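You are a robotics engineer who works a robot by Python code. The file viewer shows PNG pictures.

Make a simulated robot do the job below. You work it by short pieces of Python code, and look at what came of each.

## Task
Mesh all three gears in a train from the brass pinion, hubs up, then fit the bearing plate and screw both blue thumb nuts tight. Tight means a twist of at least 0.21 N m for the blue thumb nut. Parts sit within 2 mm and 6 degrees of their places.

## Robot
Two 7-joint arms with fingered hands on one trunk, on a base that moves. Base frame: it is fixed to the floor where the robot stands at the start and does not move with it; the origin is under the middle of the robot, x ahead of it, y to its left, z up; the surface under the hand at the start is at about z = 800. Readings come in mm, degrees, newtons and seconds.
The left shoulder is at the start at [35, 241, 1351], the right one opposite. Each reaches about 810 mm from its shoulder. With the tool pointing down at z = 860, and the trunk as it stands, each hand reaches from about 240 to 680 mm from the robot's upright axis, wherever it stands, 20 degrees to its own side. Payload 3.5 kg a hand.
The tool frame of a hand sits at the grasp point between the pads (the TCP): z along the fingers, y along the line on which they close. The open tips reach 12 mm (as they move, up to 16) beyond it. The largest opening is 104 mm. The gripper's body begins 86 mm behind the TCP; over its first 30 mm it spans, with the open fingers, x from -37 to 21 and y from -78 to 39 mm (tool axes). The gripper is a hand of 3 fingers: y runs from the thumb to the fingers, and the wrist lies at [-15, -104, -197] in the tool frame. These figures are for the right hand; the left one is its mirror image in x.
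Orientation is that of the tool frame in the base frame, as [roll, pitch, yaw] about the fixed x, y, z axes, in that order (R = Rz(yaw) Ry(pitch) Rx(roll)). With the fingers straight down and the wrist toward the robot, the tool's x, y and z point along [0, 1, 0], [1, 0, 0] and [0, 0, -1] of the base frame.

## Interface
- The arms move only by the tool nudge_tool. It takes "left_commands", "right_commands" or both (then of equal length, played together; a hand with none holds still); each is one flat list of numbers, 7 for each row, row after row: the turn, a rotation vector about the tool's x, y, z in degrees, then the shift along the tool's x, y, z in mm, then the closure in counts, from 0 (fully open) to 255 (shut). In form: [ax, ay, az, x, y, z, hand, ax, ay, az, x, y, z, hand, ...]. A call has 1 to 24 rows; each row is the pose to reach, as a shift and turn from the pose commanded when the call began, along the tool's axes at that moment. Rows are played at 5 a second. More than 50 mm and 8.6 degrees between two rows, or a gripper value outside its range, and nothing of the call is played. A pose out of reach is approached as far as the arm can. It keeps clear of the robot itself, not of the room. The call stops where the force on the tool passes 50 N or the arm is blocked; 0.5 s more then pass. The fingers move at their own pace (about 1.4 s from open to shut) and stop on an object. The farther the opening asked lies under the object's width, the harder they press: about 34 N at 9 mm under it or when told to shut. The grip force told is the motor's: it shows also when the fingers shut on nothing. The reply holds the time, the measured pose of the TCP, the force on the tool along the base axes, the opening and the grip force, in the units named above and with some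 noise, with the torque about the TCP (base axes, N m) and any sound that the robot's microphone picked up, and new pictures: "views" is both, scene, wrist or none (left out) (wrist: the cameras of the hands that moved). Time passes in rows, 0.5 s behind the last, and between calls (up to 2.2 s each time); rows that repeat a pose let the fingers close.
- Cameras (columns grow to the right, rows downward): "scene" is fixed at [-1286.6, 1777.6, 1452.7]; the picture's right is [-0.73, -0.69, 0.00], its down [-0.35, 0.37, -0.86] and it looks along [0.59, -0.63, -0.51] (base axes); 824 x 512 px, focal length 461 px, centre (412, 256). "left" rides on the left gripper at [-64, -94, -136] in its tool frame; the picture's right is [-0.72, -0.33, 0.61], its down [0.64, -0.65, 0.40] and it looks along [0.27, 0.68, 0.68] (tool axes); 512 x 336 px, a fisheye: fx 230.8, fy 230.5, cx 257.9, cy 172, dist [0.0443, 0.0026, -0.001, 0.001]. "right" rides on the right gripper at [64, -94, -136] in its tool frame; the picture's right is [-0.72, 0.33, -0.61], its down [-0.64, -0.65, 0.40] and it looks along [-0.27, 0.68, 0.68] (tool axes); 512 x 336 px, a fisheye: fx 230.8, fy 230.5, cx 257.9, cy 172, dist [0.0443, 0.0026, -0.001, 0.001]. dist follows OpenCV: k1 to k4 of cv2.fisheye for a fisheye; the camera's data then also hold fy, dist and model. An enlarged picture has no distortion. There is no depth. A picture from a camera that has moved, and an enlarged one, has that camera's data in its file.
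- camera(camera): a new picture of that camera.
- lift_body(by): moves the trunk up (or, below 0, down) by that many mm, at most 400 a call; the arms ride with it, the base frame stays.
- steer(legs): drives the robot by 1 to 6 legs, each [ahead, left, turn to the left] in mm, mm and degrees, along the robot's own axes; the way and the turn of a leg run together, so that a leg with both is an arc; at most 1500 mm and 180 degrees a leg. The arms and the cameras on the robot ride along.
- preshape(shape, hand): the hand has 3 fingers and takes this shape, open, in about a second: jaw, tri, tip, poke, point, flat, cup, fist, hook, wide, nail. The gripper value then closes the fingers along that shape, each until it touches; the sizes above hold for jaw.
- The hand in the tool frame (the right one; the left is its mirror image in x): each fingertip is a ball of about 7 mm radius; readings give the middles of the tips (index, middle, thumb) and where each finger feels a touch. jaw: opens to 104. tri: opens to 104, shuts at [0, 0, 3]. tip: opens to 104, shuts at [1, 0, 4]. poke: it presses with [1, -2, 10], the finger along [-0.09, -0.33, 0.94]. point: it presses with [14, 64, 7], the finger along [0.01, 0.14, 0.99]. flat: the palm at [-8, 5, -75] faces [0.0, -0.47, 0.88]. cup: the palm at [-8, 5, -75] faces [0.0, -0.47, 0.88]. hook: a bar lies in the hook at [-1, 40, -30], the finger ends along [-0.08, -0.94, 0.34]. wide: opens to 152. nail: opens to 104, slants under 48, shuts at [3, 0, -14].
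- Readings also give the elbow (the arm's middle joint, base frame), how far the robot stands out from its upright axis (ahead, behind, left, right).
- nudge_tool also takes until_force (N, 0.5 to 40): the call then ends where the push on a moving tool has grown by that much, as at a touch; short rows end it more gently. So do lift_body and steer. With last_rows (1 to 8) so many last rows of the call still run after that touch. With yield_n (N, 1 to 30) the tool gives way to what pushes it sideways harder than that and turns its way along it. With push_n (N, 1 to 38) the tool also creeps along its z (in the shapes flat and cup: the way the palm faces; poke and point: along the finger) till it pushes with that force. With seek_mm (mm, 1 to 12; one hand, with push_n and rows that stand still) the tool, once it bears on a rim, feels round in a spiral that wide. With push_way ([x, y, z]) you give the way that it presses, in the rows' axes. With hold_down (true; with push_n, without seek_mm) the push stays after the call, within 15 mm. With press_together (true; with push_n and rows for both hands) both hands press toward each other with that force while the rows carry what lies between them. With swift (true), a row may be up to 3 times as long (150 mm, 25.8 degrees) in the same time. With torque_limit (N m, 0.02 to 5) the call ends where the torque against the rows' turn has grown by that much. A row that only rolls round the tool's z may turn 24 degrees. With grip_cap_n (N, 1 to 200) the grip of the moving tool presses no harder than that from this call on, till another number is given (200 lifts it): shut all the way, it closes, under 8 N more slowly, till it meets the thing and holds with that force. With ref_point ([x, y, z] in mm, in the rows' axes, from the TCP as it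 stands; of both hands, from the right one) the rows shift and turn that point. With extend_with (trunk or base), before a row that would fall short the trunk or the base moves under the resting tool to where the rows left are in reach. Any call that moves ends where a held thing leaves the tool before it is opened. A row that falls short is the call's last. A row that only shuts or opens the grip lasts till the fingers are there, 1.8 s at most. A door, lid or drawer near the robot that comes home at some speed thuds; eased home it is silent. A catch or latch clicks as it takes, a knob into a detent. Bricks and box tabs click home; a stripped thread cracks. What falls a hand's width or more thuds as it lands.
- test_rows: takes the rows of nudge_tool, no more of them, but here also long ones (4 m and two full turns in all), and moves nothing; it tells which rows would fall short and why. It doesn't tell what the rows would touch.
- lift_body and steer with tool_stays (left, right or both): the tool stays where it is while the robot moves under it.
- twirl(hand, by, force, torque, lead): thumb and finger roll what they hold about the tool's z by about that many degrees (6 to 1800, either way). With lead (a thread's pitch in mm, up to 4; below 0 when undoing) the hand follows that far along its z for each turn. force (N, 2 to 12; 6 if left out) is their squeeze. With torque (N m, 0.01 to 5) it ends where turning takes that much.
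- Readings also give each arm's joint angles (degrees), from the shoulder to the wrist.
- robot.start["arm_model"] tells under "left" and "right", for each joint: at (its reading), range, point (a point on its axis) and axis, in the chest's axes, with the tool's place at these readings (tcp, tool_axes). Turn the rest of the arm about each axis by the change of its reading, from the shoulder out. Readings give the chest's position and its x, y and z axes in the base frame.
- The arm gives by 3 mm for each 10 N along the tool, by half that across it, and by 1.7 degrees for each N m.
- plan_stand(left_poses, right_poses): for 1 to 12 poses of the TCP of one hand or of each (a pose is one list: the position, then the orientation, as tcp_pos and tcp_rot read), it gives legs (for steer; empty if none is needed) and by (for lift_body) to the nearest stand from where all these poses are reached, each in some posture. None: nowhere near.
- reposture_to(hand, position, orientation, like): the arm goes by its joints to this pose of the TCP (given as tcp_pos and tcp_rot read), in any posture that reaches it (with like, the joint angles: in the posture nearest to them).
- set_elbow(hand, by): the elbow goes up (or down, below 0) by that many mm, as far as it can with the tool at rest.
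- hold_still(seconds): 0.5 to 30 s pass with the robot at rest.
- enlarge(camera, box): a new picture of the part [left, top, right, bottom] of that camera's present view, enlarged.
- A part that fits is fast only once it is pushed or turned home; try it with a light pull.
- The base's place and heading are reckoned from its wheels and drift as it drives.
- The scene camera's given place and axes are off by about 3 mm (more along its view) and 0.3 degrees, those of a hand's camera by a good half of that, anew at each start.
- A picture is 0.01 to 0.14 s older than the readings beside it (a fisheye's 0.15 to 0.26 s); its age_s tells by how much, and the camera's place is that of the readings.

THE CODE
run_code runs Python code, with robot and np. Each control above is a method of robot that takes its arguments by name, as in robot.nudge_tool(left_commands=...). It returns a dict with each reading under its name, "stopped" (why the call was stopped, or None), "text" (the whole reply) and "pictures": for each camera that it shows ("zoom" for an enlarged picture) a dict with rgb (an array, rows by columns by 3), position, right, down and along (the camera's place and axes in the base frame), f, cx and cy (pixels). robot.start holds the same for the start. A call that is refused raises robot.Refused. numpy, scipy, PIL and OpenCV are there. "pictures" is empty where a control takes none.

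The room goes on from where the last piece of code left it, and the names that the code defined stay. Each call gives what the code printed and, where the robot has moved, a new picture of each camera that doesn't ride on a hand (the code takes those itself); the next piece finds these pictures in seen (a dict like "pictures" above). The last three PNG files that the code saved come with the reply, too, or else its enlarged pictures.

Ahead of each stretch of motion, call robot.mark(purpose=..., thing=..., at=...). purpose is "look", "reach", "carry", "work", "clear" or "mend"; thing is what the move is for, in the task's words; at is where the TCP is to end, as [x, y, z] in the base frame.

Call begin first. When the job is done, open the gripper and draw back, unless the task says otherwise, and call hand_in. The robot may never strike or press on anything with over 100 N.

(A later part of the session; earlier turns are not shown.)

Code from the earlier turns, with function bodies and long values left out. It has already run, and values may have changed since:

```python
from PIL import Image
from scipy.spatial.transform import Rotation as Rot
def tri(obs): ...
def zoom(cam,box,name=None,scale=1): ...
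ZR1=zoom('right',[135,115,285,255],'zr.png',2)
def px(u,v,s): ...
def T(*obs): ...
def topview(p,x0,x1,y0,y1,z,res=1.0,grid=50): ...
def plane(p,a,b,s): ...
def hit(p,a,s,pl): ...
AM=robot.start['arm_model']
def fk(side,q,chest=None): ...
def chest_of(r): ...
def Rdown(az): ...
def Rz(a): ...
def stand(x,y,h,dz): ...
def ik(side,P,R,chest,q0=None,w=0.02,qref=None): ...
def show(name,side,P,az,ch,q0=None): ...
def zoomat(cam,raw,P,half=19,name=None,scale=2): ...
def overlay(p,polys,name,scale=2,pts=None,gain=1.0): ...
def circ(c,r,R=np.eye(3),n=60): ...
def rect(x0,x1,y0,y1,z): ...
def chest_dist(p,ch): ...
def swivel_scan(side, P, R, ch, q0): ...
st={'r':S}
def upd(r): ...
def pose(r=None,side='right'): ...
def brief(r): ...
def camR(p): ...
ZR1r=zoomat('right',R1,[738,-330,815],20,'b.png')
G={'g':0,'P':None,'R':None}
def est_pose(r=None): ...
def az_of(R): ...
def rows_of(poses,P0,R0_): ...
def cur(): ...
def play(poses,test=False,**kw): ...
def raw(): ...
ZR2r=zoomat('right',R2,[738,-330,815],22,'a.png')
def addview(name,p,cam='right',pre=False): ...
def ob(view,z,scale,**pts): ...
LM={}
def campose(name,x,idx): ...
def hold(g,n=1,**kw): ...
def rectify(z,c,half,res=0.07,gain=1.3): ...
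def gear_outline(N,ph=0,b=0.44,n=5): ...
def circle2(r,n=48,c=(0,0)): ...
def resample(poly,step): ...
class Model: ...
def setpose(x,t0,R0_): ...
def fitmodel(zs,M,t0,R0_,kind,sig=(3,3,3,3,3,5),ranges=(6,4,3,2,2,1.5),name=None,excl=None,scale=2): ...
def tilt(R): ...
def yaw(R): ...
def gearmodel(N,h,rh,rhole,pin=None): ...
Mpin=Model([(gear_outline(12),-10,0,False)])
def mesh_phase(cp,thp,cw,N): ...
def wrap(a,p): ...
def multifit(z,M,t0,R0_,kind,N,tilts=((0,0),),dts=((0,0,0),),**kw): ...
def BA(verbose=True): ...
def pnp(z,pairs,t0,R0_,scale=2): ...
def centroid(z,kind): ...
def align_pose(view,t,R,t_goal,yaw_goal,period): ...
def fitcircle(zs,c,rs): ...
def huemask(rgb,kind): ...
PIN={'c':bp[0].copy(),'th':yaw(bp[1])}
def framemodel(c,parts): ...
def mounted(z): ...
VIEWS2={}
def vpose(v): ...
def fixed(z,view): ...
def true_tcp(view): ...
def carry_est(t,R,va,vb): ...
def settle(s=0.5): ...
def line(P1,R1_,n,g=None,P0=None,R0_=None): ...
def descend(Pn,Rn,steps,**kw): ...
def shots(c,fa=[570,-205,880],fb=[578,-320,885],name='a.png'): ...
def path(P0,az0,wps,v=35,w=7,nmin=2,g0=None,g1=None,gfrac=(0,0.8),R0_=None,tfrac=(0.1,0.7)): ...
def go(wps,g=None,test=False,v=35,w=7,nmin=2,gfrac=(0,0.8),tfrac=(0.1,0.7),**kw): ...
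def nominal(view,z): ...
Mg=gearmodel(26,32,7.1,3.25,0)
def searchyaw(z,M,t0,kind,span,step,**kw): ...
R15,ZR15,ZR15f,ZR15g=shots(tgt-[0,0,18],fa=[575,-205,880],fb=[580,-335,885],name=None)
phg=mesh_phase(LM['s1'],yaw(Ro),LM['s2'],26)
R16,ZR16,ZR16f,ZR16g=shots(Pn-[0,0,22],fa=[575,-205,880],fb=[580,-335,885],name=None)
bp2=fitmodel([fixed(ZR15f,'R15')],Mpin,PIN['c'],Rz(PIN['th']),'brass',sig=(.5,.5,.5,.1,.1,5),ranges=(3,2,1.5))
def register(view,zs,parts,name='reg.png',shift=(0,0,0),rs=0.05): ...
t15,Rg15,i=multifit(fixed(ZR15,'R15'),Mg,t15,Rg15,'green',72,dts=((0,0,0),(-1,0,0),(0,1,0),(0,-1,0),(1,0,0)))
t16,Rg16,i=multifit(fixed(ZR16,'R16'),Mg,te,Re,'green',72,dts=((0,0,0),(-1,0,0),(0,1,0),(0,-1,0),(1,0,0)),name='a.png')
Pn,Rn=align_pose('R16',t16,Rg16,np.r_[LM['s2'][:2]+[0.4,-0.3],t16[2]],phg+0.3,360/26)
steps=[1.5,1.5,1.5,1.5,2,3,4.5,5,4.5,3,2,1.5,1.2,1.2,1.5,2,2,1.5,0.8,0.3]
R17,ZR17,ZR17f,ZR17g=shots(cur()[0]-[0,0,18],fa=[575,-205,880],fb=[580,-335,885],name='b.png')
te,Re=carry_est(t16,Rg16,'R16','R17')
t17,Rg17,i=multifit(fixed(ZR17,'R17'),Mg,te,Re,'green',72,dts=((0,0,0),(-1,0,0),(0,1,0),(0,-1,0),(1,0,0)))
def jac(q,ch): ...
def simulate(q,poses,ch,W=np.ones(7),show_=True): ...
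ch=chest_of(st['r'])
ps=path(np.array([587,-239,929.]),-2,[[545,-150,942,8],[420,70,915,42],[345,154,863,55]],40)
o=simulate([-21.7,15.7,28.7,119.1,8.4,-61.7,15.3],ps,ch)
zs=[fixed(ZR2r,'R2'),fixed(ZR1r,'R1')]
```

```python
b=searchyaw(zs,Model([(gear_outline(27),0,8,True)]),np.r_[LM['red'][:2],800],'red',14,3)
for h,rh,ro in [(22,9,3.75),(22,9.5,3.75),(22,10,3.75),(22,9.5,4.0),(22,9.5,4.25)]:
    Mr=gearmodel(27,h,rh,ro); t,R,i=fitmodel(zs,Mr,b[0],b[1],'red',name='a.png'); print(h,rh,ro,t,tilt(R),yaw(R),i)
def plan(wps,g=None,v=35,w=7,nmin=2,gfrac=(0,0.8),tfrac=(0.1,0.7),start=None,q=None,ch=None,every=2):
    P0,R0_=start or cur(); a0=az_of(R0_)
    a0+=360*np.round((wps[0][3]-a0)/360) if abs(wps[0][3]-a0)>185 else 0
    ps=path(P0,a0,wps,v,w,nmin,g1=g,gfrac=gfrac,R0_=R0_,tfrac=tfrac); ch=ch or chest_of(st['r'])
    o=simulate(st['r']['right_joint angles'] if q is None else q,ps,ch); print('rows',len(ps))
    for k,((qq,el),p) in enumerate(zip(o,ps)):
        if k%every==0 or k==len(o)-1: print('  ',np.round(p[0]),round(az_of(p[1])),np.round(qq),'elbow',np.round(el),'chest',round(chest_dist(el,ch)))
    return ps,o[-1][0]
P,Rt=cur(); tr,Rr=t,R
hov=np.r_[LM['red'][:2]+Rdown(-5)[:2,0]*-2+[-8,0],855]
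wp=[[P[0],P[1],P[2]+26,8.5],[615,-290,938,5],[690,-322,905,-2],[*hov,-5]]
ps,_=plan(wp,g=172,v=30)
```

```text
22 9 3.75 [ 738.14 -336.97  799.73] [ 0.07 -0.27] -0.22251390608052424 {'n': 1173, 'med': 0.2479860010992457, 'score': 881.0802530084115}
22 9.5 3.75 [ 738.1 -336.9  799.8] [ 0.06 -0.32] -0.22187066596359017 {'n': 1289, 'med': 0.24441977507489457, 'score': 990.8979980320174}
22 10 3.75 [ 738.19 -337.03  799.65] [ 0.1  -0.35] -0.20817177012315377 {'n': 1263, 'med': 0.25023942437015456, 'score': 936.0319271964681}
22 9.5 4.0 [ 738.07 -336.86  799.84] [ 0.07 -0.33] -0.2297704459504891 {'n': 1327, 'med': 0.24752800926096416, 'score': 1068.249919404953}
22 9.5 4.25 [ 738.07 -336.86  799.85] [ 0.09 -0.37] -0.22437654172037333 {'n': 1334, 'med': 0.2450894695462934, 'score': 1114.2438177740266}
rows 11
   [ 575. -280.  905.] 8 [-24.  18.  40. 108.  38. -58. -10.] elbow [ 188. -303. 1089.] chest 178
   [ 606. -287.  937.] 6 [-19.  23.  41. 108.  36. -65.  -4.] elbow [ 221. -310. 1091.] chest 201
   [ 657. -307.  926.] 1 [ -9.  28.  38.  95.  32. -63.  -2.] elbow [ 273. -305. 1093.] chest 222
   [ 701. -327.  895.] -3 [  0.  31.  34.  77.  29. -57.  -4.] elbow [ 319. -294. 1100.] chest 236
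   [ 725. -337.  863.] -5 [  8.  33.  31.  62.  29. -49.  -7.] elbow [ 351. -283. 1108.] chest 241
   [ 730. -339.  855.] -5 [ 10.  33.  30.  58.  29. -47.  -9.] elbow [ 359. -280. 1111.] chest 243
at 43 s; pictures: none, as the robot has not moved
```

```python
Mr=gearmodel(27,22,9.5,4.25)
robot.mark(purpose='clear',thing='green gear',at=(P+[0,0,26]).round(1).tolist())
r=hold(172)
ZR18=zoomat('right',raw(),P-[0,0,18],55); ZR18f=zoomat('right',R17,[575,-205,880],55); ZR18g=zoomat('right',R17,[580,-335,885],42)
hov=np.r_[LM['red'][:2]+Rdown(-5)[:2,0]*-1.5+[-3,0],848]
wp=[[P[0],P[1],P[2]+26,8.5],[615,-290,938,5],[695,-324,905,-2],[*hov,-5]]
robot.mark(purpose='reach',thing='red gear',at=hov.round(1).tolist())
r=go(wp,v=30)
R19=raw(); nominal('R19',R19); ZR19=zoomat('right',R19,LM['red']-[0,0,12],50)
t19,Rr19,i=multifit(fixed(ZR19,'R19'),Mr,tr,Rr,'red',72,dts=((0,0,0),(-2,0,0),(0,2,0),(0,-2,0),(2,0,0),(0,0,-2)),name='b.png'); print(t19,tilt(Rr19),yaw(Rr19),i)
print('in tool',cur()[1].T@(t19-true_tcp('R19')),true_tcp('R19')-cur()[0])
register('R18',[ZR18f,ZR18g],['pin','postA','postB','studA','studB'],name='c.png')
t18,Rg18,i=fitmodel(fixed(ZR18,'R18'),Mg,t17,Rg17,'green',name='a.png'); print(t18,tilt(Rg18),yaw(Rg18),i)
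```

```text
stopped: None | time_s=44.1 tcp_pos=[576.5, -280.7, 892.3] tcp_rot=[177.9, -1.5, 98.7] contact_force=[-0.5, 0.3, 0.2] moment=[-0.02, -0.01, -0.01] opening=34.0 finger_force=0.1 fingertips=[[5.8, 24.0, 4.5], [-10.8, 23.9, 4.8], [0.4, -24.3, 2.2]] joint angles=[-23.4, 18.0, 39.6, 105.8, 37.9, -56.2, -10.9] elbow=[189.2, -300.0, 1088.4] chest position=[86.9, 46.2, 1351.1]
   >> left_mean force: [-0.4, -0.04, -0.15]
   >> right_mean force: [-0.23, -0.02, -0.11]
   >> right joints allow a turn about the tool's z of: [50.0, -190.0]
   cmd [ 575.21 -279.86  891.49] fk [ 575.54 -280.15  892.87]
rows 11
stopped: None | time_s=46.6 tcp_pos=[736.3, -338.4, 847.7] tcp_rot=[-179.8, 0.1, 85.3] contact_force=[-0.8, -0.7, 0.9] moment=[-0.02, -0.02, -0.02] opening=34.2 finger_force=0.0 fingertips=[[5.8, 24.0, 4.5], [-10.8, 23.9, 4.8], [0.4, -24.3, 2.2]] joint angles=[11.6, 34.0, 28.6, 53.7, 30.4, -44.3, -10.0] elbow=[366.2, -280.8, 1114.5] chest position=[86.9, 46.1, 1351.1]
   >> right joints allow a turn about the tool's z of: [80.0, -30.0]
   cmd [ 734.99 -338.51  848.  ] fk [ 734.98 -339.09  848.19]
[ 739.85 -335.96  799.88] [ 0.01 -0.39] -0.15779863009225384 {'n': 595, 'med': 0.2113500962079361, 'score': 516.5347185489823}
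in tool [ 4.22  5.31 48.57] [-0.8  -1.19  0.45]
view R18 shift [-2.27  0.29 -2.62] rot [-0.02 -0.42 -0.05] {'n': 496, 'med': 0.24485222787222705, 'score': 374.54382791936007}
[ 573.49 -280.13  861.53] [-0.02 -0.44] -21.67622587881963 {'n': 368, 'med': 0.2394296910082437, 'score': 246.568308200178}
at 47 s; pictures: scene, b.png, a.png
```

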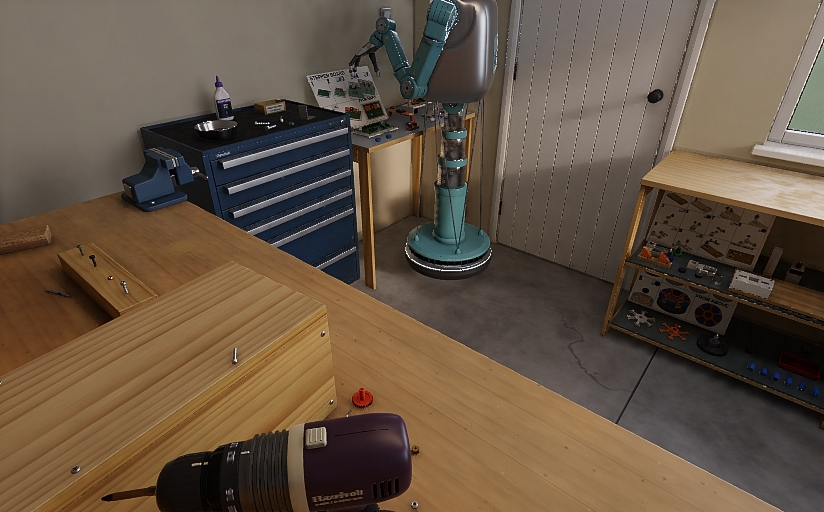

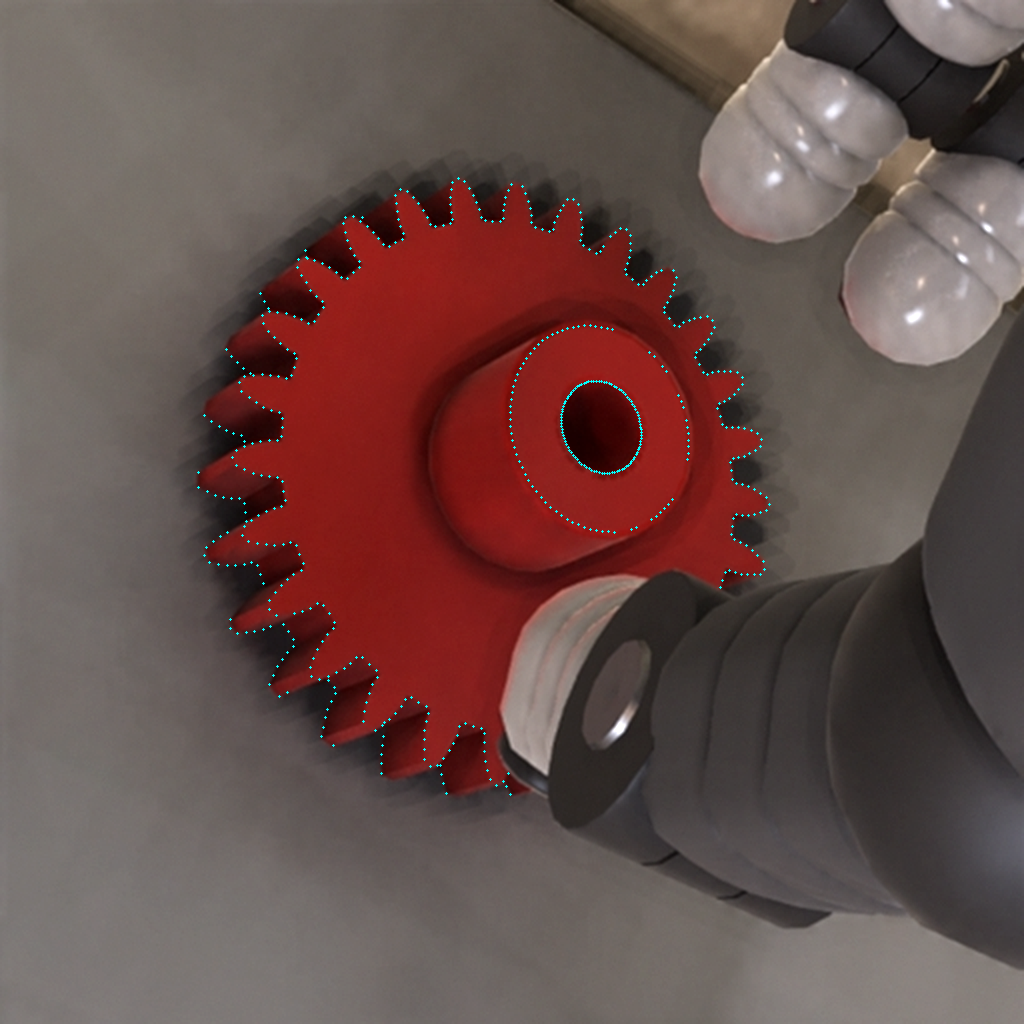

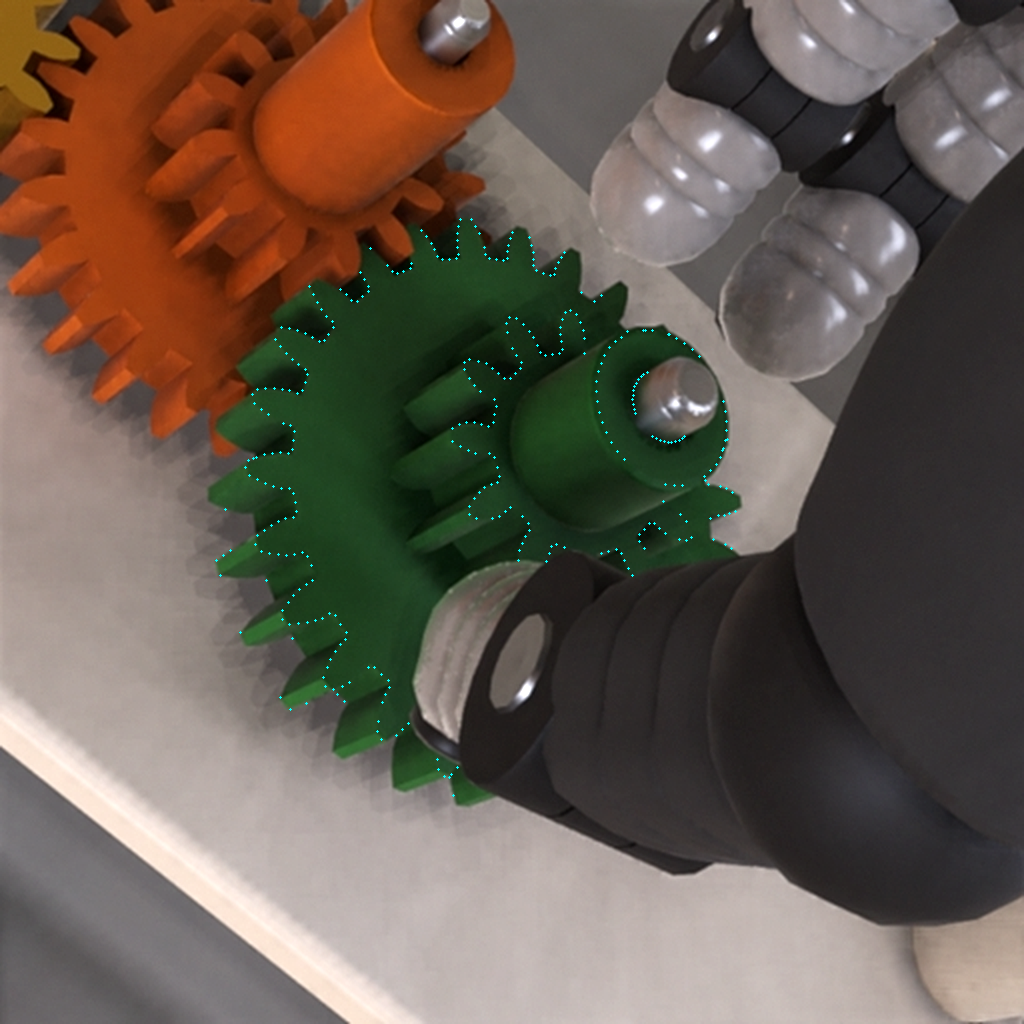

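```python
P,Rt=cur(); d=Rt.T@(t19-true_tcp('R19'))-np.array([1.5,-1.3,20.4]); tgt=P+Rt@d; print(tgt)
robot.mark(purpose='reach',thing='red gear',at=tgt.round(1).tolist())
r=go([[tgt[0],tgt[1],tgt[2]+14,-5],[*tgt,-5]],v=12)
R20=raw(); nominal('R20',R20); ZR20=zoomat('right',R20,LM['red']-[0,0,12],55)
t20,Rr20,i=multifit(fixed(ZR20,'R20'),Mr,t19,Rr19,'red',72,dts=((0,0,0),(-2,0,0),(0,2,0),(0,-2,0),(2,0,0),(0,0,-2))); 
it=cur()[1].T@(t20-true_tcp('R20')); print('in tool',it,i)
if np.abs(it-[1.5,-1.3,20.6]).max()<1.6:
    r=hold(255,grip_cap_n=6)
    R21=raw(); nominal('R21',R21); ZR21=zoomat('right',R21,LM['red']-[0,0,12],55)
    t21,Rr21,i=multifit(fixed(ZR21,'R21'),Mr,t20,Rr20,'red',36,dts=((0,0,0),(-2,0,0),(0,2,0),(0,-2,0),(2,0,0)),name='a.png'); print(t21,tilt(Rr21),yaw(Rr21),i,cur()[1].T@(t21-true_tcp('R21')))
```

```text
[ 741.82 -336.38  819.83]
rows 6
stopped: None | time_s=48.0 tcp_pos=[742.0, -335.5, 820.0] tcp_rot=[-179.8, 0.0, 85.3] contact_force=[0.1, -0.7, -0.1] moment=[-0.02, 0.05, -0.01] opening=34.2 finger_force=0.0 fingertips=[[5.8, 24.0, 4.5], [-10.8, 23.9, 4.8], [0.4, -24.3, 2.2]] joint angles=[17.5, 34.2, 26.2, 41.1, 32.5, -37.1, -15.7] elbow=[388.2, -267.2, 1125.4] chest position=[86.9, 46.2, 1351.1]
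   >> right joints allow a turn about the tool's z of: [60.0, -10.0]
   cmd [ 741.82 -336.38  819.83] fk [ 740.76 -335.31  819.57]
in tool [ 1.35 -0.65 20.98] {'n': 475, 'med': 0.18555662019846875, 'score': 401.02809478345796}
stopped: None | time_s=49.5 tcp_pos=[741.8, -335.6, 820.1] tcp_rot=[-179.8, 0.1, 85.3] contact_force=[0.2, 0.5, 0.1] moment=[-0.02, -0.01, 0.0] opening=14.2 finger_force=2.8 fingertips=[[6.1, 11.8, 3.8], [-10.6, 12.9, 3.6], [0.1, -16.6, 2.2]] joint angles=[17.5, 34.2, 26.3, 41.1, 32.5, -37.1, -15.7] elbow=[389.6, -268.9, 1122.5] chest position=[86.9, 46.2, 1351.0]
   >> left_mean force: [-0.14, 0.24, 0.05]
   >> right_mean force: [0.06, 0.02, 0.26]
   >> right_touch: [[3.9, 7.0, 3.7], [-9.5, 6.9, 4.4], [-1.5, -9.7, 3.9]]
   >> right joints allow a turn about the tool's z of: [60.0, -10.0]
   cmd [ 741.82 -336.38  819.83] fk [ 740.86 -335.6   819.67]
[ 738.97 -336.57  801.73] [ 0.12 -0.53] 1.2552362294501336 {'n': 463, 'med': 0.20650870981147554, 'score': 391.1162140845373} [ 1.02 -2.32 20.22]
at 50 s; pictures: scene, a.png
```

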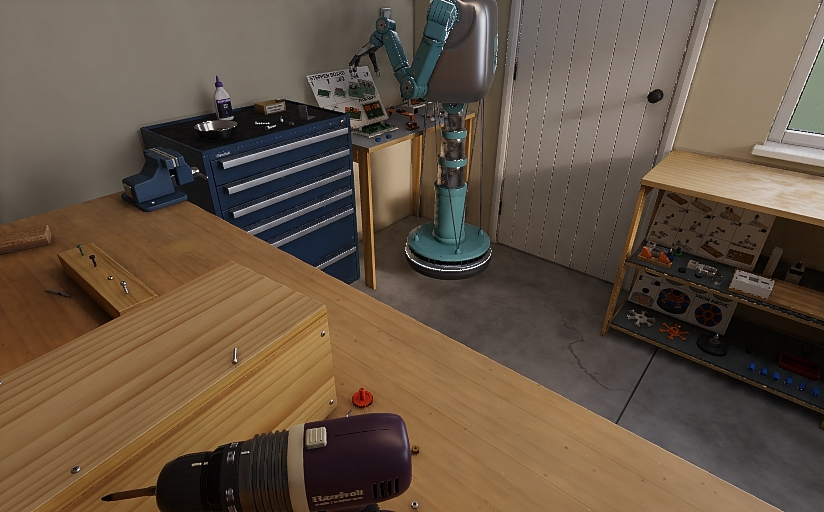

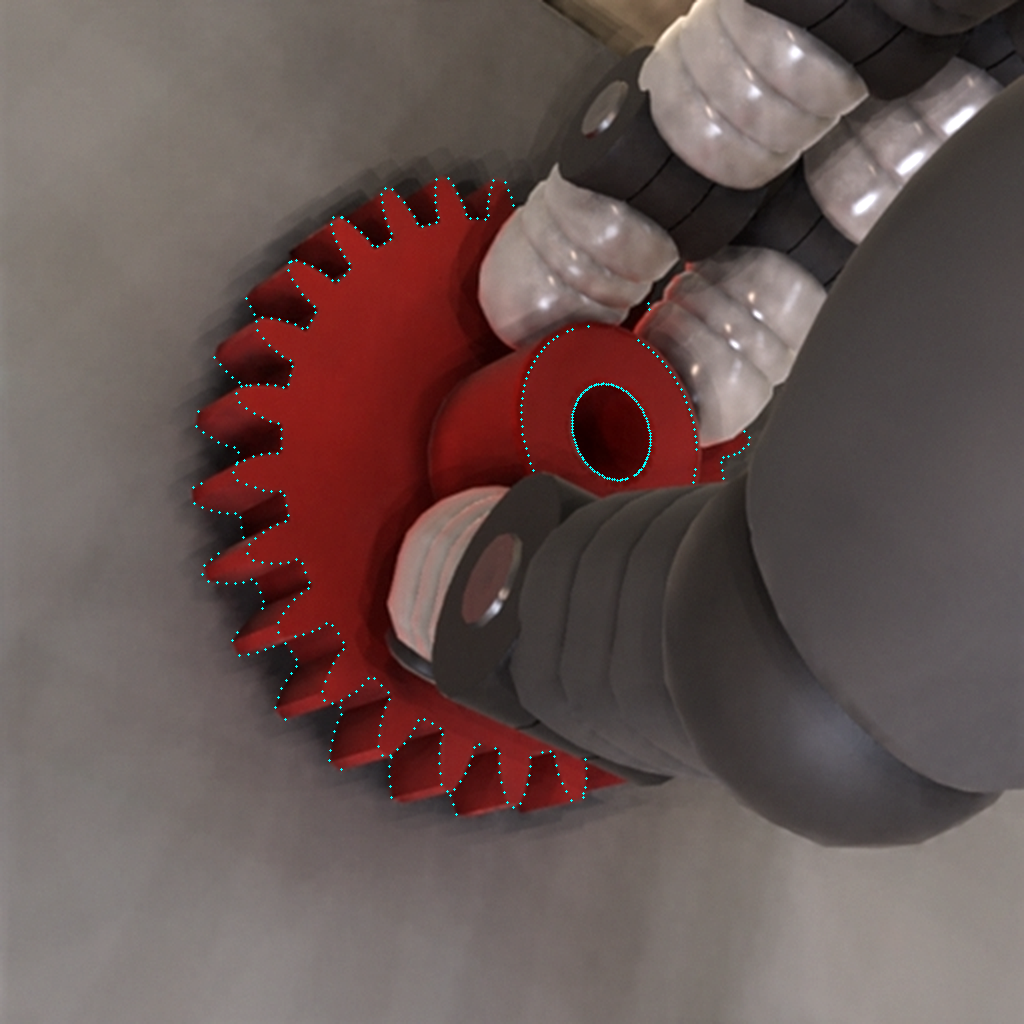

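```python
P,Rt=cur(); off=Rt.T@(t21-true_tcp('R21'))
phr=mesh_phase(LM['s2'],yaw(Rg18),LM['s3'],27); az=-5+(phr-yaw(Rr21)); az=-1+wrap(az+1,360/27); print(phr,az)
tgt=np.r_[LM['s3'][:2],LM['s3'][2]+7]-Rdown(az)@off+[1.5,1.2,1]; print(tgt)
wp=[[P[0]-1,P[1],845,-5],[700,-325,915,-4],[640,-316,940,az],[tgt[0]+5,tgt[1],tgt[2]+6,az],[*tgt,az]]
ps,_=plan(wp,v=28,every=3)
robot.mark(purpose='carry',thing='red gear',at=tgt.round(1).tolist())
r=play(ps+ps[-1:])
R22,ZR22,ZR22f,ZR22g=shots(tgt-[0,0,14],fa=[575,-205,880],fb=[585,-355,885],name=None)
register('R22',[ZR22f,ZR22g],['pin','postA','postB','studA','studB'],name='c.png')
te,Re=carry_est(t21,Rr21,'R21','R22'); print(te,tilt(Re),yaw(Re))
t22,Rr22,i=multifit(fixed(ZR22,'R22'),Mr,te,Re,'red',36,dts=((0,0,0),(-1.5,0,0),(0,1.5,0),(0,-1.5,0),(1.5,0,0)),name='a.png'); print(t22,tilt(Rr22),yaw(Rr22),i,'s3',LM['s3'])
ZR22o=zoomat('right',R22,[578,-262,875],60)
tg2,Rg2,i=fitmodel(fixed(ZR22o,'R22'),Mg,t18,Rg18,'green',sig=(8,8,8,10,10,10),name='b.png'); print(tg2,tilt(Rg2),yaw(Rg2),i, 'c2',LM['c2'])
```

```text
8.392161431685096 2.1369252022349636
[ 587.3  -317.33  927.79]
rows 12
   [ 742. -336.  830.] -5 [ 16.  34.  27.  45.  31. -40. -13.] elbow [ 382. -270. 1121.] chest 247
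   [ 717. -329.  898.] -4 [  3.  33.  32.  73.  28. -56.  -2.] elbow [ 335. -293. 1106.] chest 242
   [ 654. -317.  938.] 1 [-11.  30.  39.  96.  34. -65.  -2.] elbow [ 273. -316. 1100.] chest 232
   [ 592. -317.  934.] 2 [-22.  23.  44. 107.  35. -65.  -3.] elbow [ 212. -317. 1096.] chest 203
   [ 587. -317.  928.] 2 [-22.  22.  44. 107.  35. -64.  -3.] elbow [ 206. -315. 1095.] chest 198
stopped: None | time_s=52.3 tcp_pos=[586.8, -319.6, 929.0] tcp_rot=[179.8, -0.1, 92.2] contact_force=[0.7, -1.3, 0.4] moment=[0.02, 0.01, 0.0] opening=11.5 finger_force=4.0 fingertips=[[5.8, 10.9, 3.9], [-11.6, 12.7, 3.7], [0.7, -15.0, 3.2]] joint angles=[-22.1, 21.8, 44.4, 107.6, 35.5, -64.4, -4.2] elbow=[205.8, -314.9, 1095.0] chest position=[86.9, 46.1, 1351.2]
   >> right_touch: [[2.5, 6.3, 4.0], [-8.7, 7.2, 4.3], [-1.9, -9.5, 2.8]]
   >> right joints allow a turn about the tool's z of: [230.0, -180.0]
   cmd [ 587.3  -317.33  927.79] fk [ 586.62 -317.59  928.72]
view R22 shift [-0.45 -0.84 -1.76] rot [ 0.02 -0.16 -0.15] {'n': 410, 'med': 0.24297575541283722, 'score': 316.44848646033904}
[ 583.51 -320.13  907.71] [-0.14 -0.59] 7.891069545467958
[ 583.91 -320.66  907.61] [ 1.44 -1.76] 6.692820630281695 {'n': 420, 'med': 0.23114835274278428, 'score': 337.2262823960399} s3 [ 583.44 -317.59  899.57]
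[ 573.83 -280.23  860.6 ] [-0.12 -0.32] -21.803356981873524 {'n': 528, 'med': 0.20483909575054265, 'score': 369.12180115607566} c2 [ 573.13 -279.91  861.88]
at 52 s; pictures: scene, a.png, b.png
```

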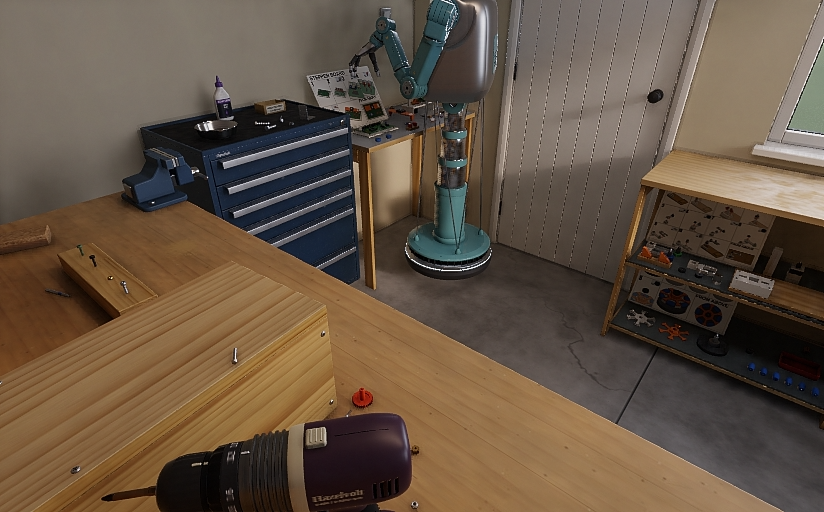

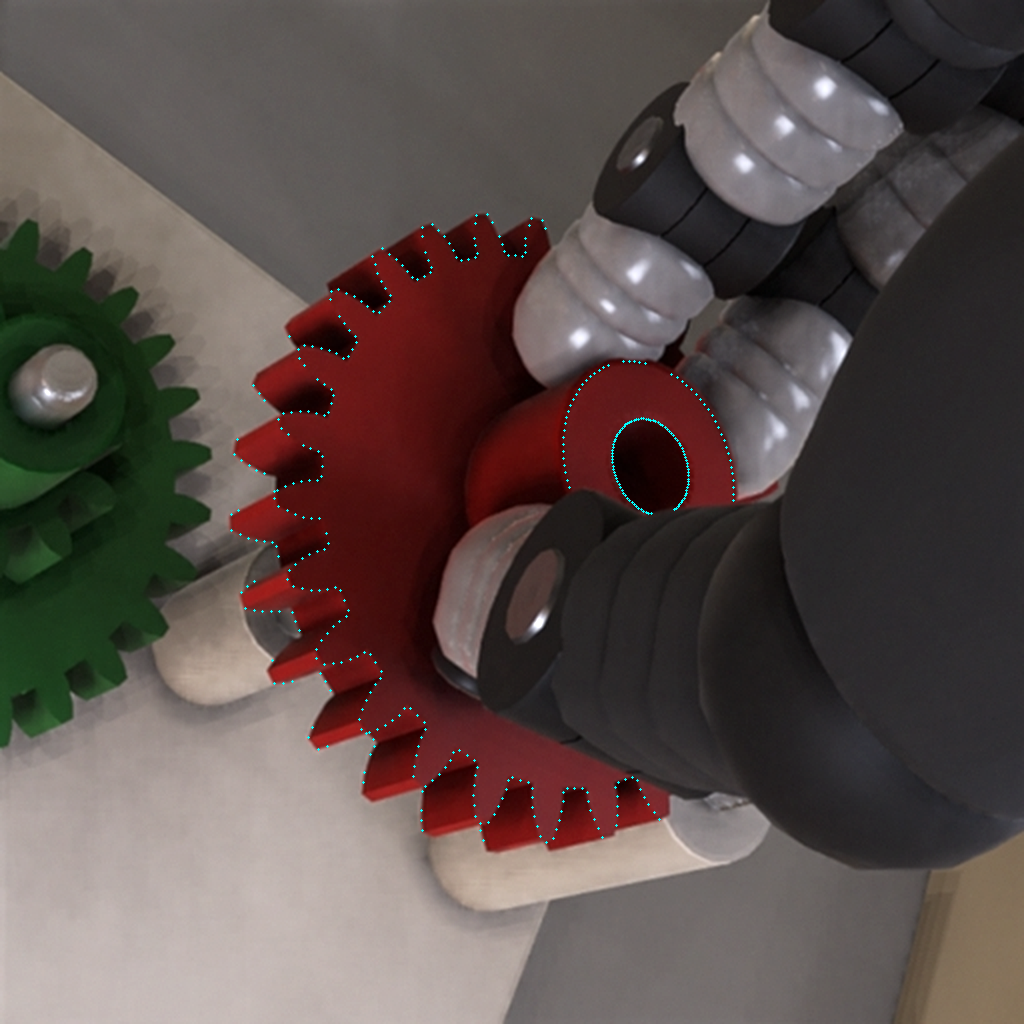

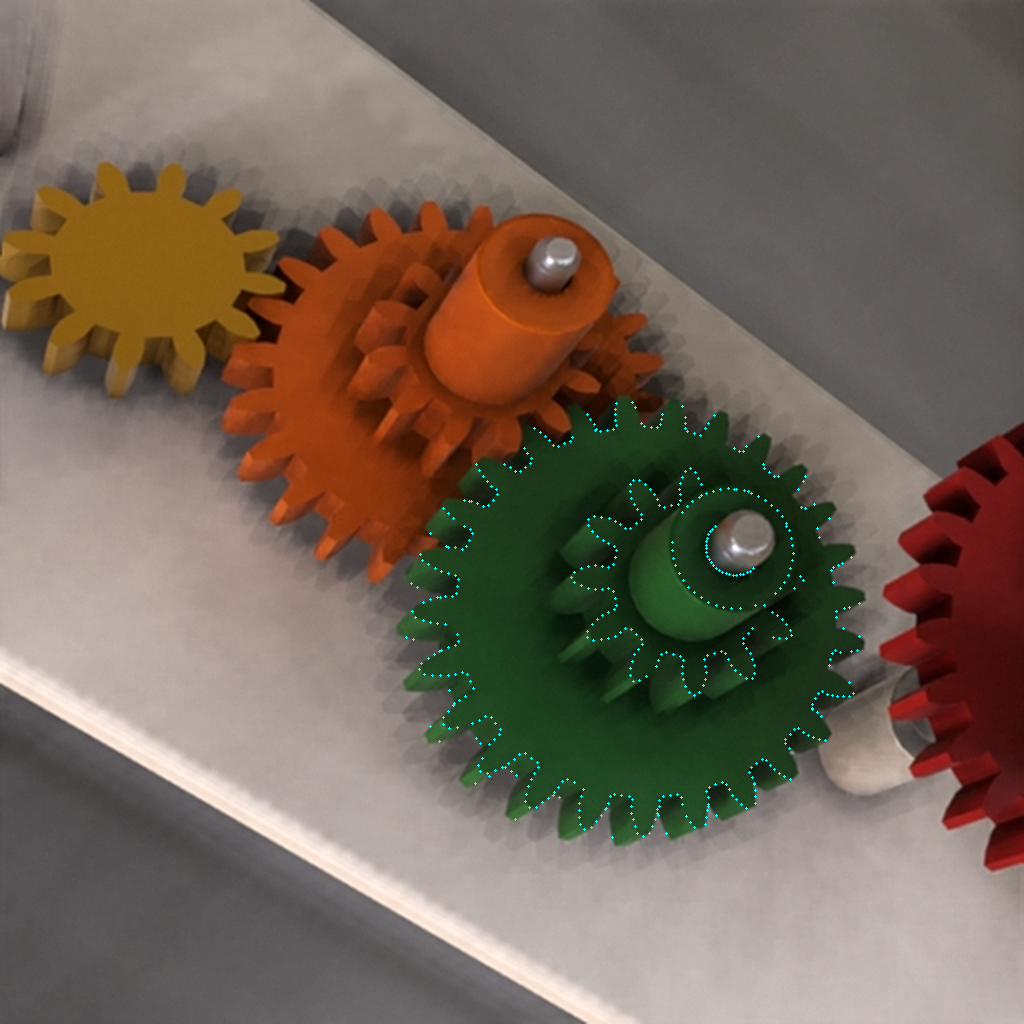

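```python
phr=mesh_phase(LM['s2'],yaw(Rg2),LM['s3'],27)
Pn,Rn=align_pose('R22',t22,Rr22,np.r_[LM['s3'][:2]+[0.3,-0.25],t22[2]],phr,360/27)
H=t22[2]+0.3-LM['c3'][2]; print(H)
ps=line(Pn-[0,0,4.5],Rn,3)
steps=[1,1.2,1.5,1.5,2,3,4,4,2.5,1.5,1.2,1.2,1.5,2,1.8,0.8,0.3]; print(4.5+sum(steps))
ps+=[(Pn-[0,0,4.5+z],Rn,255) for z in np.cumsum(steps)]
robot.mark(purpose='carry',thing='red gear',at=ps[-1][0].round(1).tolist())
r=play(ps,until_force=2.5)
R23,ZR23,ZR23f,ZR23g=shots(cur()[0]-[0,0,14],fa=[575,-205,880],fb=[585,-355,885],name='b.png')
register('R23',[ZR23f,ZR23g],['pin','postA','postB','studA','studB'],name='c.png')
te,Re=carry_est(t22,Rr22,'R22','R23'); print(te,tilt(Re),yaw(Re))
t23,Rr23,i=multifit(fixed(ZR23,'R23'),Mr,te,Re,'red',72,dts=((0,0,0),(-1,0,0),(0,1,0),(0,-1,0),(1,0,0))); print(t23,tilt(Rr23),yaw(Rr23),i,'c3',LM['c3'],wrap(yaw(Rr23)-phr,360/27))
```

```text
turn [-1.74 -1.46  1.78] shift [-0.17  2.82  0.  ] true-cmd [-1.77 -3.14 -0.29]
36.11081071782269
35.5
stopped: stopped in row 20 (right hand): the force on the tool changed by as much as was asked; the commanded pose now lies on the row's line, as far along as the tool got | time_s=57.1 tcp_pos=[586.5, -316.2, 893.1] tcp_rot=[178.8, 1.8, 93.8] contact_force=[-0.3, -1.0, 0.2] moment=[-0.01, 0.0, -0.02] opening=12.0 finger_force=5.4 fingertips=[[5.8, 10.9, 3.9], [-11.6, 12.7, 3.7], [0.7, -15.0, 3.2]] joint angles=[-21.8, 19.8, 41.1, 102.7, 33.3, -56.9, -7.8] elbow=[200.6, -304.9, 1087.6] chest position=[86.8, 46.0, 1351.2]
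   >> right_touch: [[4.1, 6.7, 4.0], [-8.8, 6.7, 3.7], [-2.1, -10.5, 3.4]]
   >> right joints allow a turn about the tool's z of: [220.0, -180.0]
   >> stopped in row 20 (right hand): the force on the tool changed by as much as was asked; the commanded pose now lies on the row's line, as far along as the tool got
   cmd None fk [ 586.2  -314.73  892.23]
view R23 shift [-1.35 -0.99 -1.4 ] rot [ 0.01 -0.11 -0.07] {'n': 397, 'med': 0.25780089434494025, 'score': 296.3384373577556}
[ 584.2  -317.4   870.99] [0.37 0.07] 8.294699909093938
[ 584.21 -317.71  871.06] [-0.63  0.2 ] 7.6618377779370945 {'n': 351, 'med': 0.2510092428358953, 'score': 253.94002429151146} c3 [ 583.39 -317.64  871.8 ] -0.7868263662163884
at 57 s; pictures: scene, b.png
```

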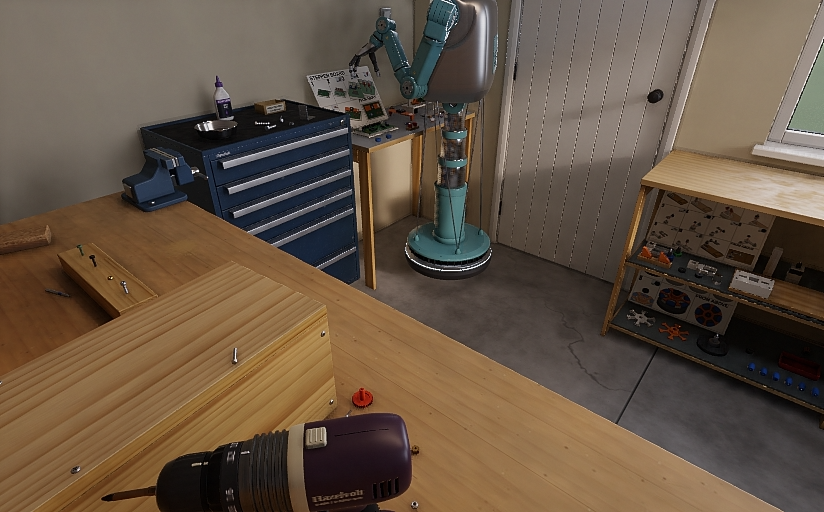

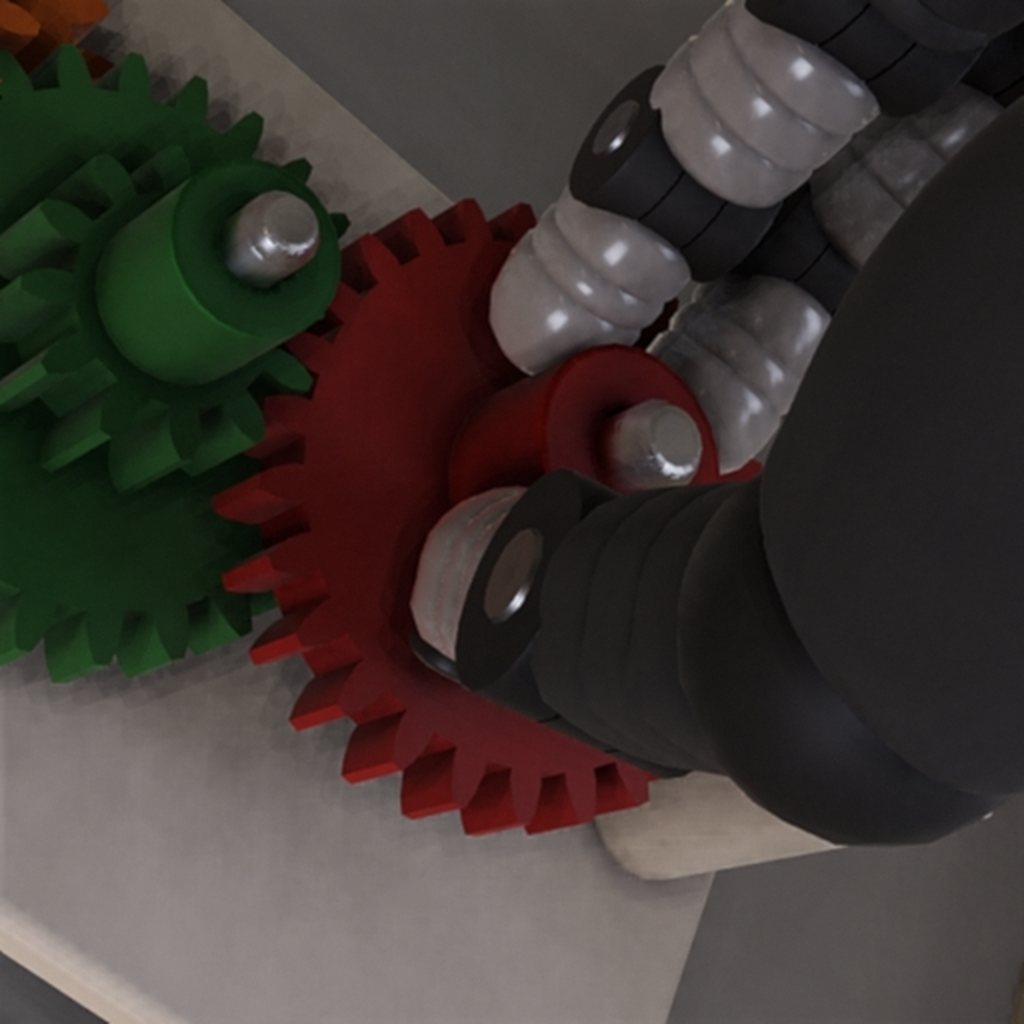

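```python
RG=np.array(AM['right']['range'])
def simulate(q,poses,ch):
    q=np.array(q,float); out=[]
    for P_,R_,_ in poses:
        for _ in range(6):
            p,R,J=jac(q,ch); e=np.r_[P_-p,np.degrees(Rot.from_matrix(R_@R.T).as_rotvec())]
            dq=0.6*np.linalg.pinv(J)@e; qn=q+dq; bad=(qn<RG[:,0]+1)|(qn>RG[:,1]-1)
            if bad.any():
                fix=np.where(bad,np.clip(qn,RG[:,0]+1,RG[:,1]-1)-q,0); J2=J*(~bad); dq=fix+np.linalg.pinv(J2)@(0.6*e-J@fix); dq*=min(1,8/np.abs(dq).max())
            q=np.clip(q+dq,RG[:,0],RG[:,1])
        out.append((q.copy(),fk('right',q,ch)[2][3]))
    return out
P,Rt=cur(); c0,C0=chest_of(st['r'])
for dz in (80,):
    ch=(c0+[0,0,dz],C0); print('dz',dz)
    ps,q1=plan([[560,-300,965,-20],[510,-280,940,-70],[470,-272,905,-130],[465,-272,870,-165],[465,-272,850,-176.7]],start=(P+[0,0,dz],Rt),ch=ch,w=8,every=2)
    ps,q2=plan([[465,-272,820,-176.7]],start=ps[-1][:2],ch=ch,q=q1,every=10)
    ps,q3=plan([[465,-272,850,-176.7],[467,-272,905,-150],[490,-272,935,-90],[545,-270,942,-30],[580,-270,935,3.3]],start=ps[-1][:2],ch=ch,q=q2,w=8,every=2)
ZR23p=zoomat('right',R23,[465,-200,820],70,'a.png')
im=topview(fixed(ZR1,'R0'),370,520,-400,-140,820,0.25,grid=25); Image.fromarray(im).save('b.png')
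```

```text
dz 80
rows 26
   [ 583. -313.  972.] 1 [-21.  18.  41. 104.  29. -58.  -5.] elbow [ 196. -295. 1164.] chest 175
   [ 567. -304.  967.] -13 [-18.   8.  42. 110.  13. -62.   8.] elbow [ 183. -247. 1145.] chest 127
   [ 550. -295.  961.] -29 [-13.  -1.  43. 113.  -4. -65.  19.] elbow [ 179. -192. 1133.] chest 77
   [ 533. -288.  954.] -45 [ -7. -10.  45. 113. -20. -67.  30.] elbow [ 182. -141. 1130.] chest 35
   [ 518. -282.  945.] -61 [ -1. -16.  48. 112. -33. -69.  43.] elbow [ 192. -100. 1134.] chest 4
   [ 505. -279.  937.] -76 [  4. -19.  51. 108. -44. -73.  56.] elbow [ 209.  -72. 1139.] chest -12
   [ 492. -276.  928.] -92 [ 10. -20.  54. 104. -53. -77.  69.] elbow [ 228.  -54. 1144.] chest -18
   [ 480. -273.  920.] -108 [ 15. -20.  59. 100. -58. -83.  82.] elbow [ 250.  -45. 1149.] chest -5
   [ 472. -272.  910.] -124 [ 20. -18.  63.  94. -61. -88.  94.] elbow [ 275.  -44. 1153.] chest 19
   [ 468. -272.  897.] -139 [ 24. -14.  69.  87. -61. -93. 107.] elbow [ 304.  -51. 1157.] chest 48
   [ 466. -272.  882.] -155 [ 28. -10.  75.  78. -61. -96. 120.] elbow [ 333.  -64. 1163.] chest 79
   [ 465. -272.  862.] -170 [ 31.  -4.  81.  68. -59. -97. 133.] elbow [ 358.  -86. 1168.] chest 110
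   [ 465. -272.  851.] -176 [ 32.  -1.  84.  63. -57. -97. 139.] elbow [ 367.  -98. 1170.] chest 123
   [ 465. -272.  850.] -177 [ 32.  -1.  84.  63. -57. -97. 139.] elbow [ 368.  -99. 1170.] chest 124
rows 4
   [ 465. -272.  840.] -177 [ 32.   0.  84.  59. -57. -95. 141.] elbow [ 369. -105. 1170.] chest 128
   [ 465. -272.  820.] -177 [ 31.   3.  85.  52. -56. -91. 145.] elbow [ 373. -120. 1170.] chest 138
rows 27
   [ 465. -272.  835.] -177 [ 32.   1.  84.  58. -57. -94. 142.] elbow [ 370. -109. 1170.] chest 130
   [ 465. -272.  878.] -170 [  32.   -5.   80.   73.  -59. -100.  131.] elbow [ 357.  -79. 1169.] chest 106
   [ 467. -272.  904.] -151 [ 28. -12.  72.  85. -62. -98. 114.] elbow [ 325.  -55. 1163.] chest 69
   [ 470. -272.  916.] -135 [ 24. -16.  67.  92. -62. -94. 101.] elbow [ 297.  -45. 1157.] chest 40
   [ 475. -272.  925.] -120 [ 19. -19.  62.  98. -60. -89.  90.] elbow [ 269.  -41. 1153.] chest 12
   [ 483. -272.  931.] -104 [ 14. -21.  57. 103. -57. -83.  78.] elbow [ 243.  -44. 1149.] chest -12
   [ 491. -272.  935.] -88 [  8. -22.  53. 108. -51. -76.  66.] elbow [ 218.  -53. 1145.] chest -24
   [ 502. -272.  938.] -73 [  2. -20.  50. 111. -42. -71.  53.] elbow [ 197.  -71. 1140.] chest -18
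   [ 517. -271.  940.] -57 [ -3. -17.  47. 112. -31. -67.  41.] elbow [ 183. -100. 1135.] chest -1
   [ 533. -270.  942.] -42 [ -8. -11.  44. 112. -18. -64.  29.] elbow [ 175. -139. 1132.] chest 29
   [ 549. -270.  942.] -26 [-13.  -3.  41. 111.  -3. -62.  18.] elbow [ 173. -186. 1133.] chest 70
   [ 565. -270.  939.] -10 [-17.   7.  38. 106.  13. -58.   7.] elbow [ 181. -237. 1142.] chest 118
   [ 577. -270.  936.] 1 [-19.  14.  35. 102.  24. -54.  -2.] elbow [ 194. -273. 1153.] chest 156
   [ 580. -270.  935.] 3 [-19.  16.  35. 101.  27. -53.  -4.] elbow [ 198. -280. 1156.] chest 164
at 57 s; pictures: a.png, b.png
```

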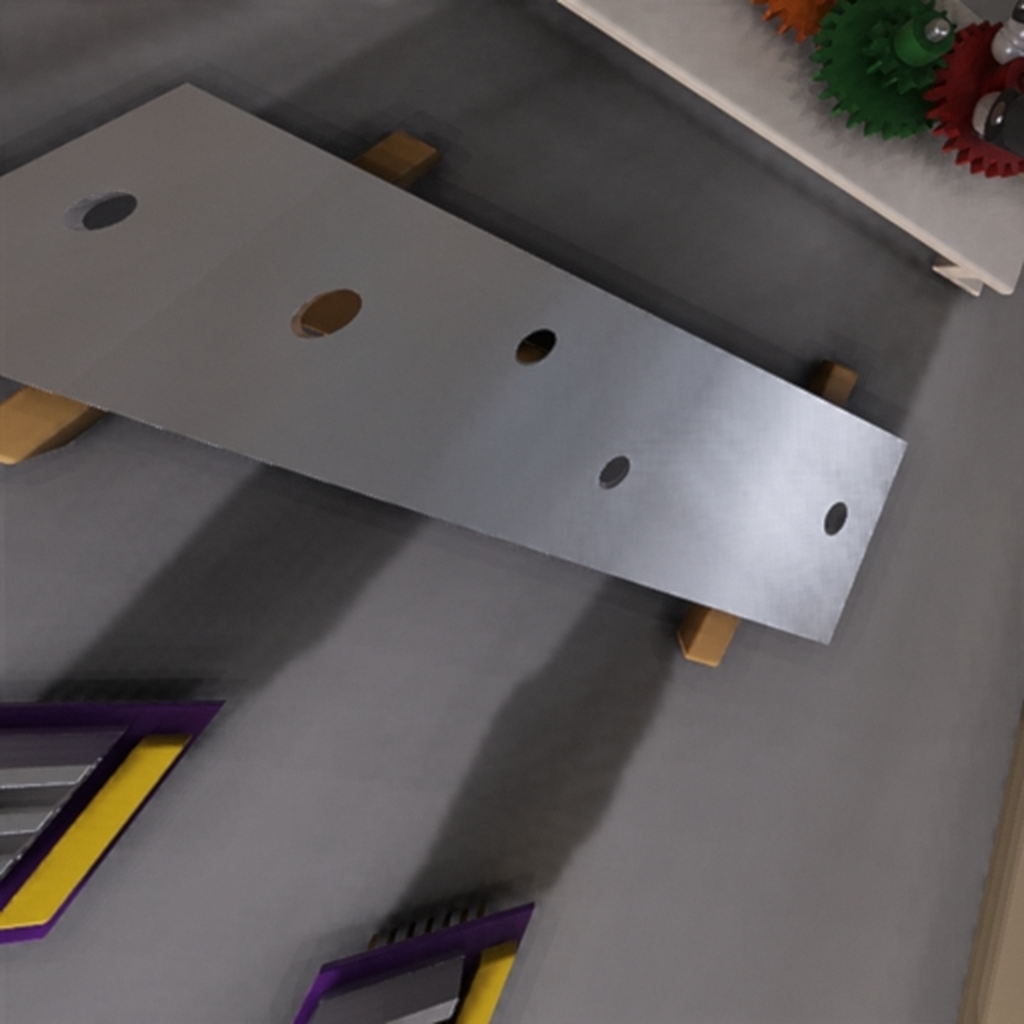

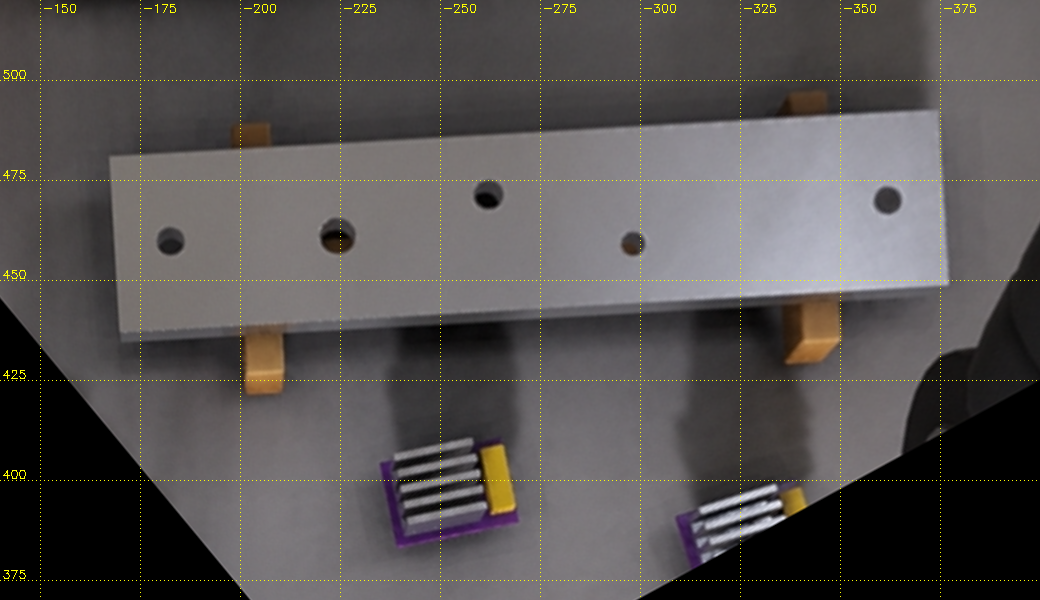

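```python
G['P']=None; P,Rt=cur()
robot.mark(purpose='clear',thing='red gear',at=(P+[0,0,80]).round(1).tolist())
r=hold(165)
r=upd(robot.lift_body(by=80)); brief(r); print(r['chest axes'],r['left_tcp_pos'])
G['P']=None; P,Rt=cur()
R24,ZR24,ZR24f,ZR24g=shots([580,-285,880],fa=[575,-205,880],fb=[585,-345,885],name='b.png')
wp=[[572,-305,972,-30],[545,-292,960,-85],[500,-278,930,-135],[470,-272,885,-168],[465,-272,850,-176.7]]
ps,q1=plan(wp,g=100,w=8.3,every=3)
if len(ps)<=24: play(ps,test=True)
else: play(ps[1::2] if len(ps)%2==0 else ps[::2],test=True)
```

```text
stopped: None | time_s=58.5 tcp_pos=[586.7, -315.8, 893.2] tcp_rot=[178.8, 1.8, 93.8] contact_force=[-0.2, 0.2, -0.3] moment=[0.01, 0.01, -0.04] opening=35.4 finger_force=0.1 fingertips=[[5.8, 25.4, 4.2], [-11.0, 24.8, 4.4], [-0.5, -26.8, 3.3]] joint angles=[-21.7, 19.8, 41.1, 102.7, 33.3, -56.9, -7.8] elbow=[200.6, -304.9, 1087.6] chest position=[86.9, 46.2, 1351.2]
   >> left_mean force: [0.02, -0.04, -0.09]
   >> right_mean force: [-0.03, -0.52, 0.2]
   >> right joints allow a turn about the tool's z of: [220.0, -180.0]
   cmd [ 586.35 -315.46  892.67] fk [ 586.95 -314.18  892.65]
stopped: None | time_s=60.1 tcp_pos=[587.6, -314.1, 971.3] tcp_rot=[178.5, 2.1, 94.3] contact_force=[0.2, -0.8, -0.2] moment=[-0.01, 0.0, -0.01] opening=35.4 finger_force=0.2 fingertips=[[5.8, 25.4, 4.2], [-11.0, 24.8, 4.4], [-0.5, -26.8, 3.3]] joint angles=[-26.7, 25.9, 35.4, 101.7, 33.4, -52.2, 0.4] elbow=[195.8, -338.0, 1188.0] chest position=[79.6, 40.7, 1433.2]
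[[0.8704, 0.4921, -0.0165], [-0.4922, 0.8705, 0.0001], [0.0144, 0.008, 0.9999]] [376.8, 316.0, 1179.3]
rows 25
   [ 586. -314.  972.] 1 [-26.  24.  36. 103.  29. -54.   4.] elbow [ 197. -327. 1182.] chest 203
   [ 576. -307.  972.] -22 [-17.  11.  37. 108.   4. -64.  23.] elbow [ 192. -259. 1148.] chest 142
   [ 565. -301.  970.] -47 [ -8.   1.  38. 109. -19. -74.  40.] elbow [ 208. -192. 1132.] chest 91
   [ 553. -295.  964.] -72 [  2.  -5.  41. 104. -37. -83.  58.] elbow [ 235. -141. 1131.] chest 60
   [ 537. -289.  956.] -96 [ 10.  -7.  45.  98. -49. -91.  76.] elbow [ 265. -108. 1138.] chest 47
   [ 513. -282.  941.] -121 [ 17.  -9.  52.  90. -55. -99.  95.] elbow [ 291.  -90. 1148.] chest 53
   [ 490. -275.  920.] -146 [  23.   -7.   61.   82.  -56. -104.  115.] elbow [ 317.  -85. 1157.] chest 73
   [ 469. -272.  880.] -170 [  27.   -3.   72.   70.  -52. -104.  135.] elbow [ 343.  -99. 1165.] chest 102
   [ 465. -272.  850.] -177 [  28.    1.   76.   60.  -50. -100.  144.] elbow [ 354. -116. 1167.] chest 120
every row is in reach
right fingertips at the last pose, as now bent (base frame): [[440.0, -279.0, 847.0], [439.0, -262.0, 847.0], [492.0, -270.0, 848.0]]
at 60 s; pictures: scene, b.png
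```

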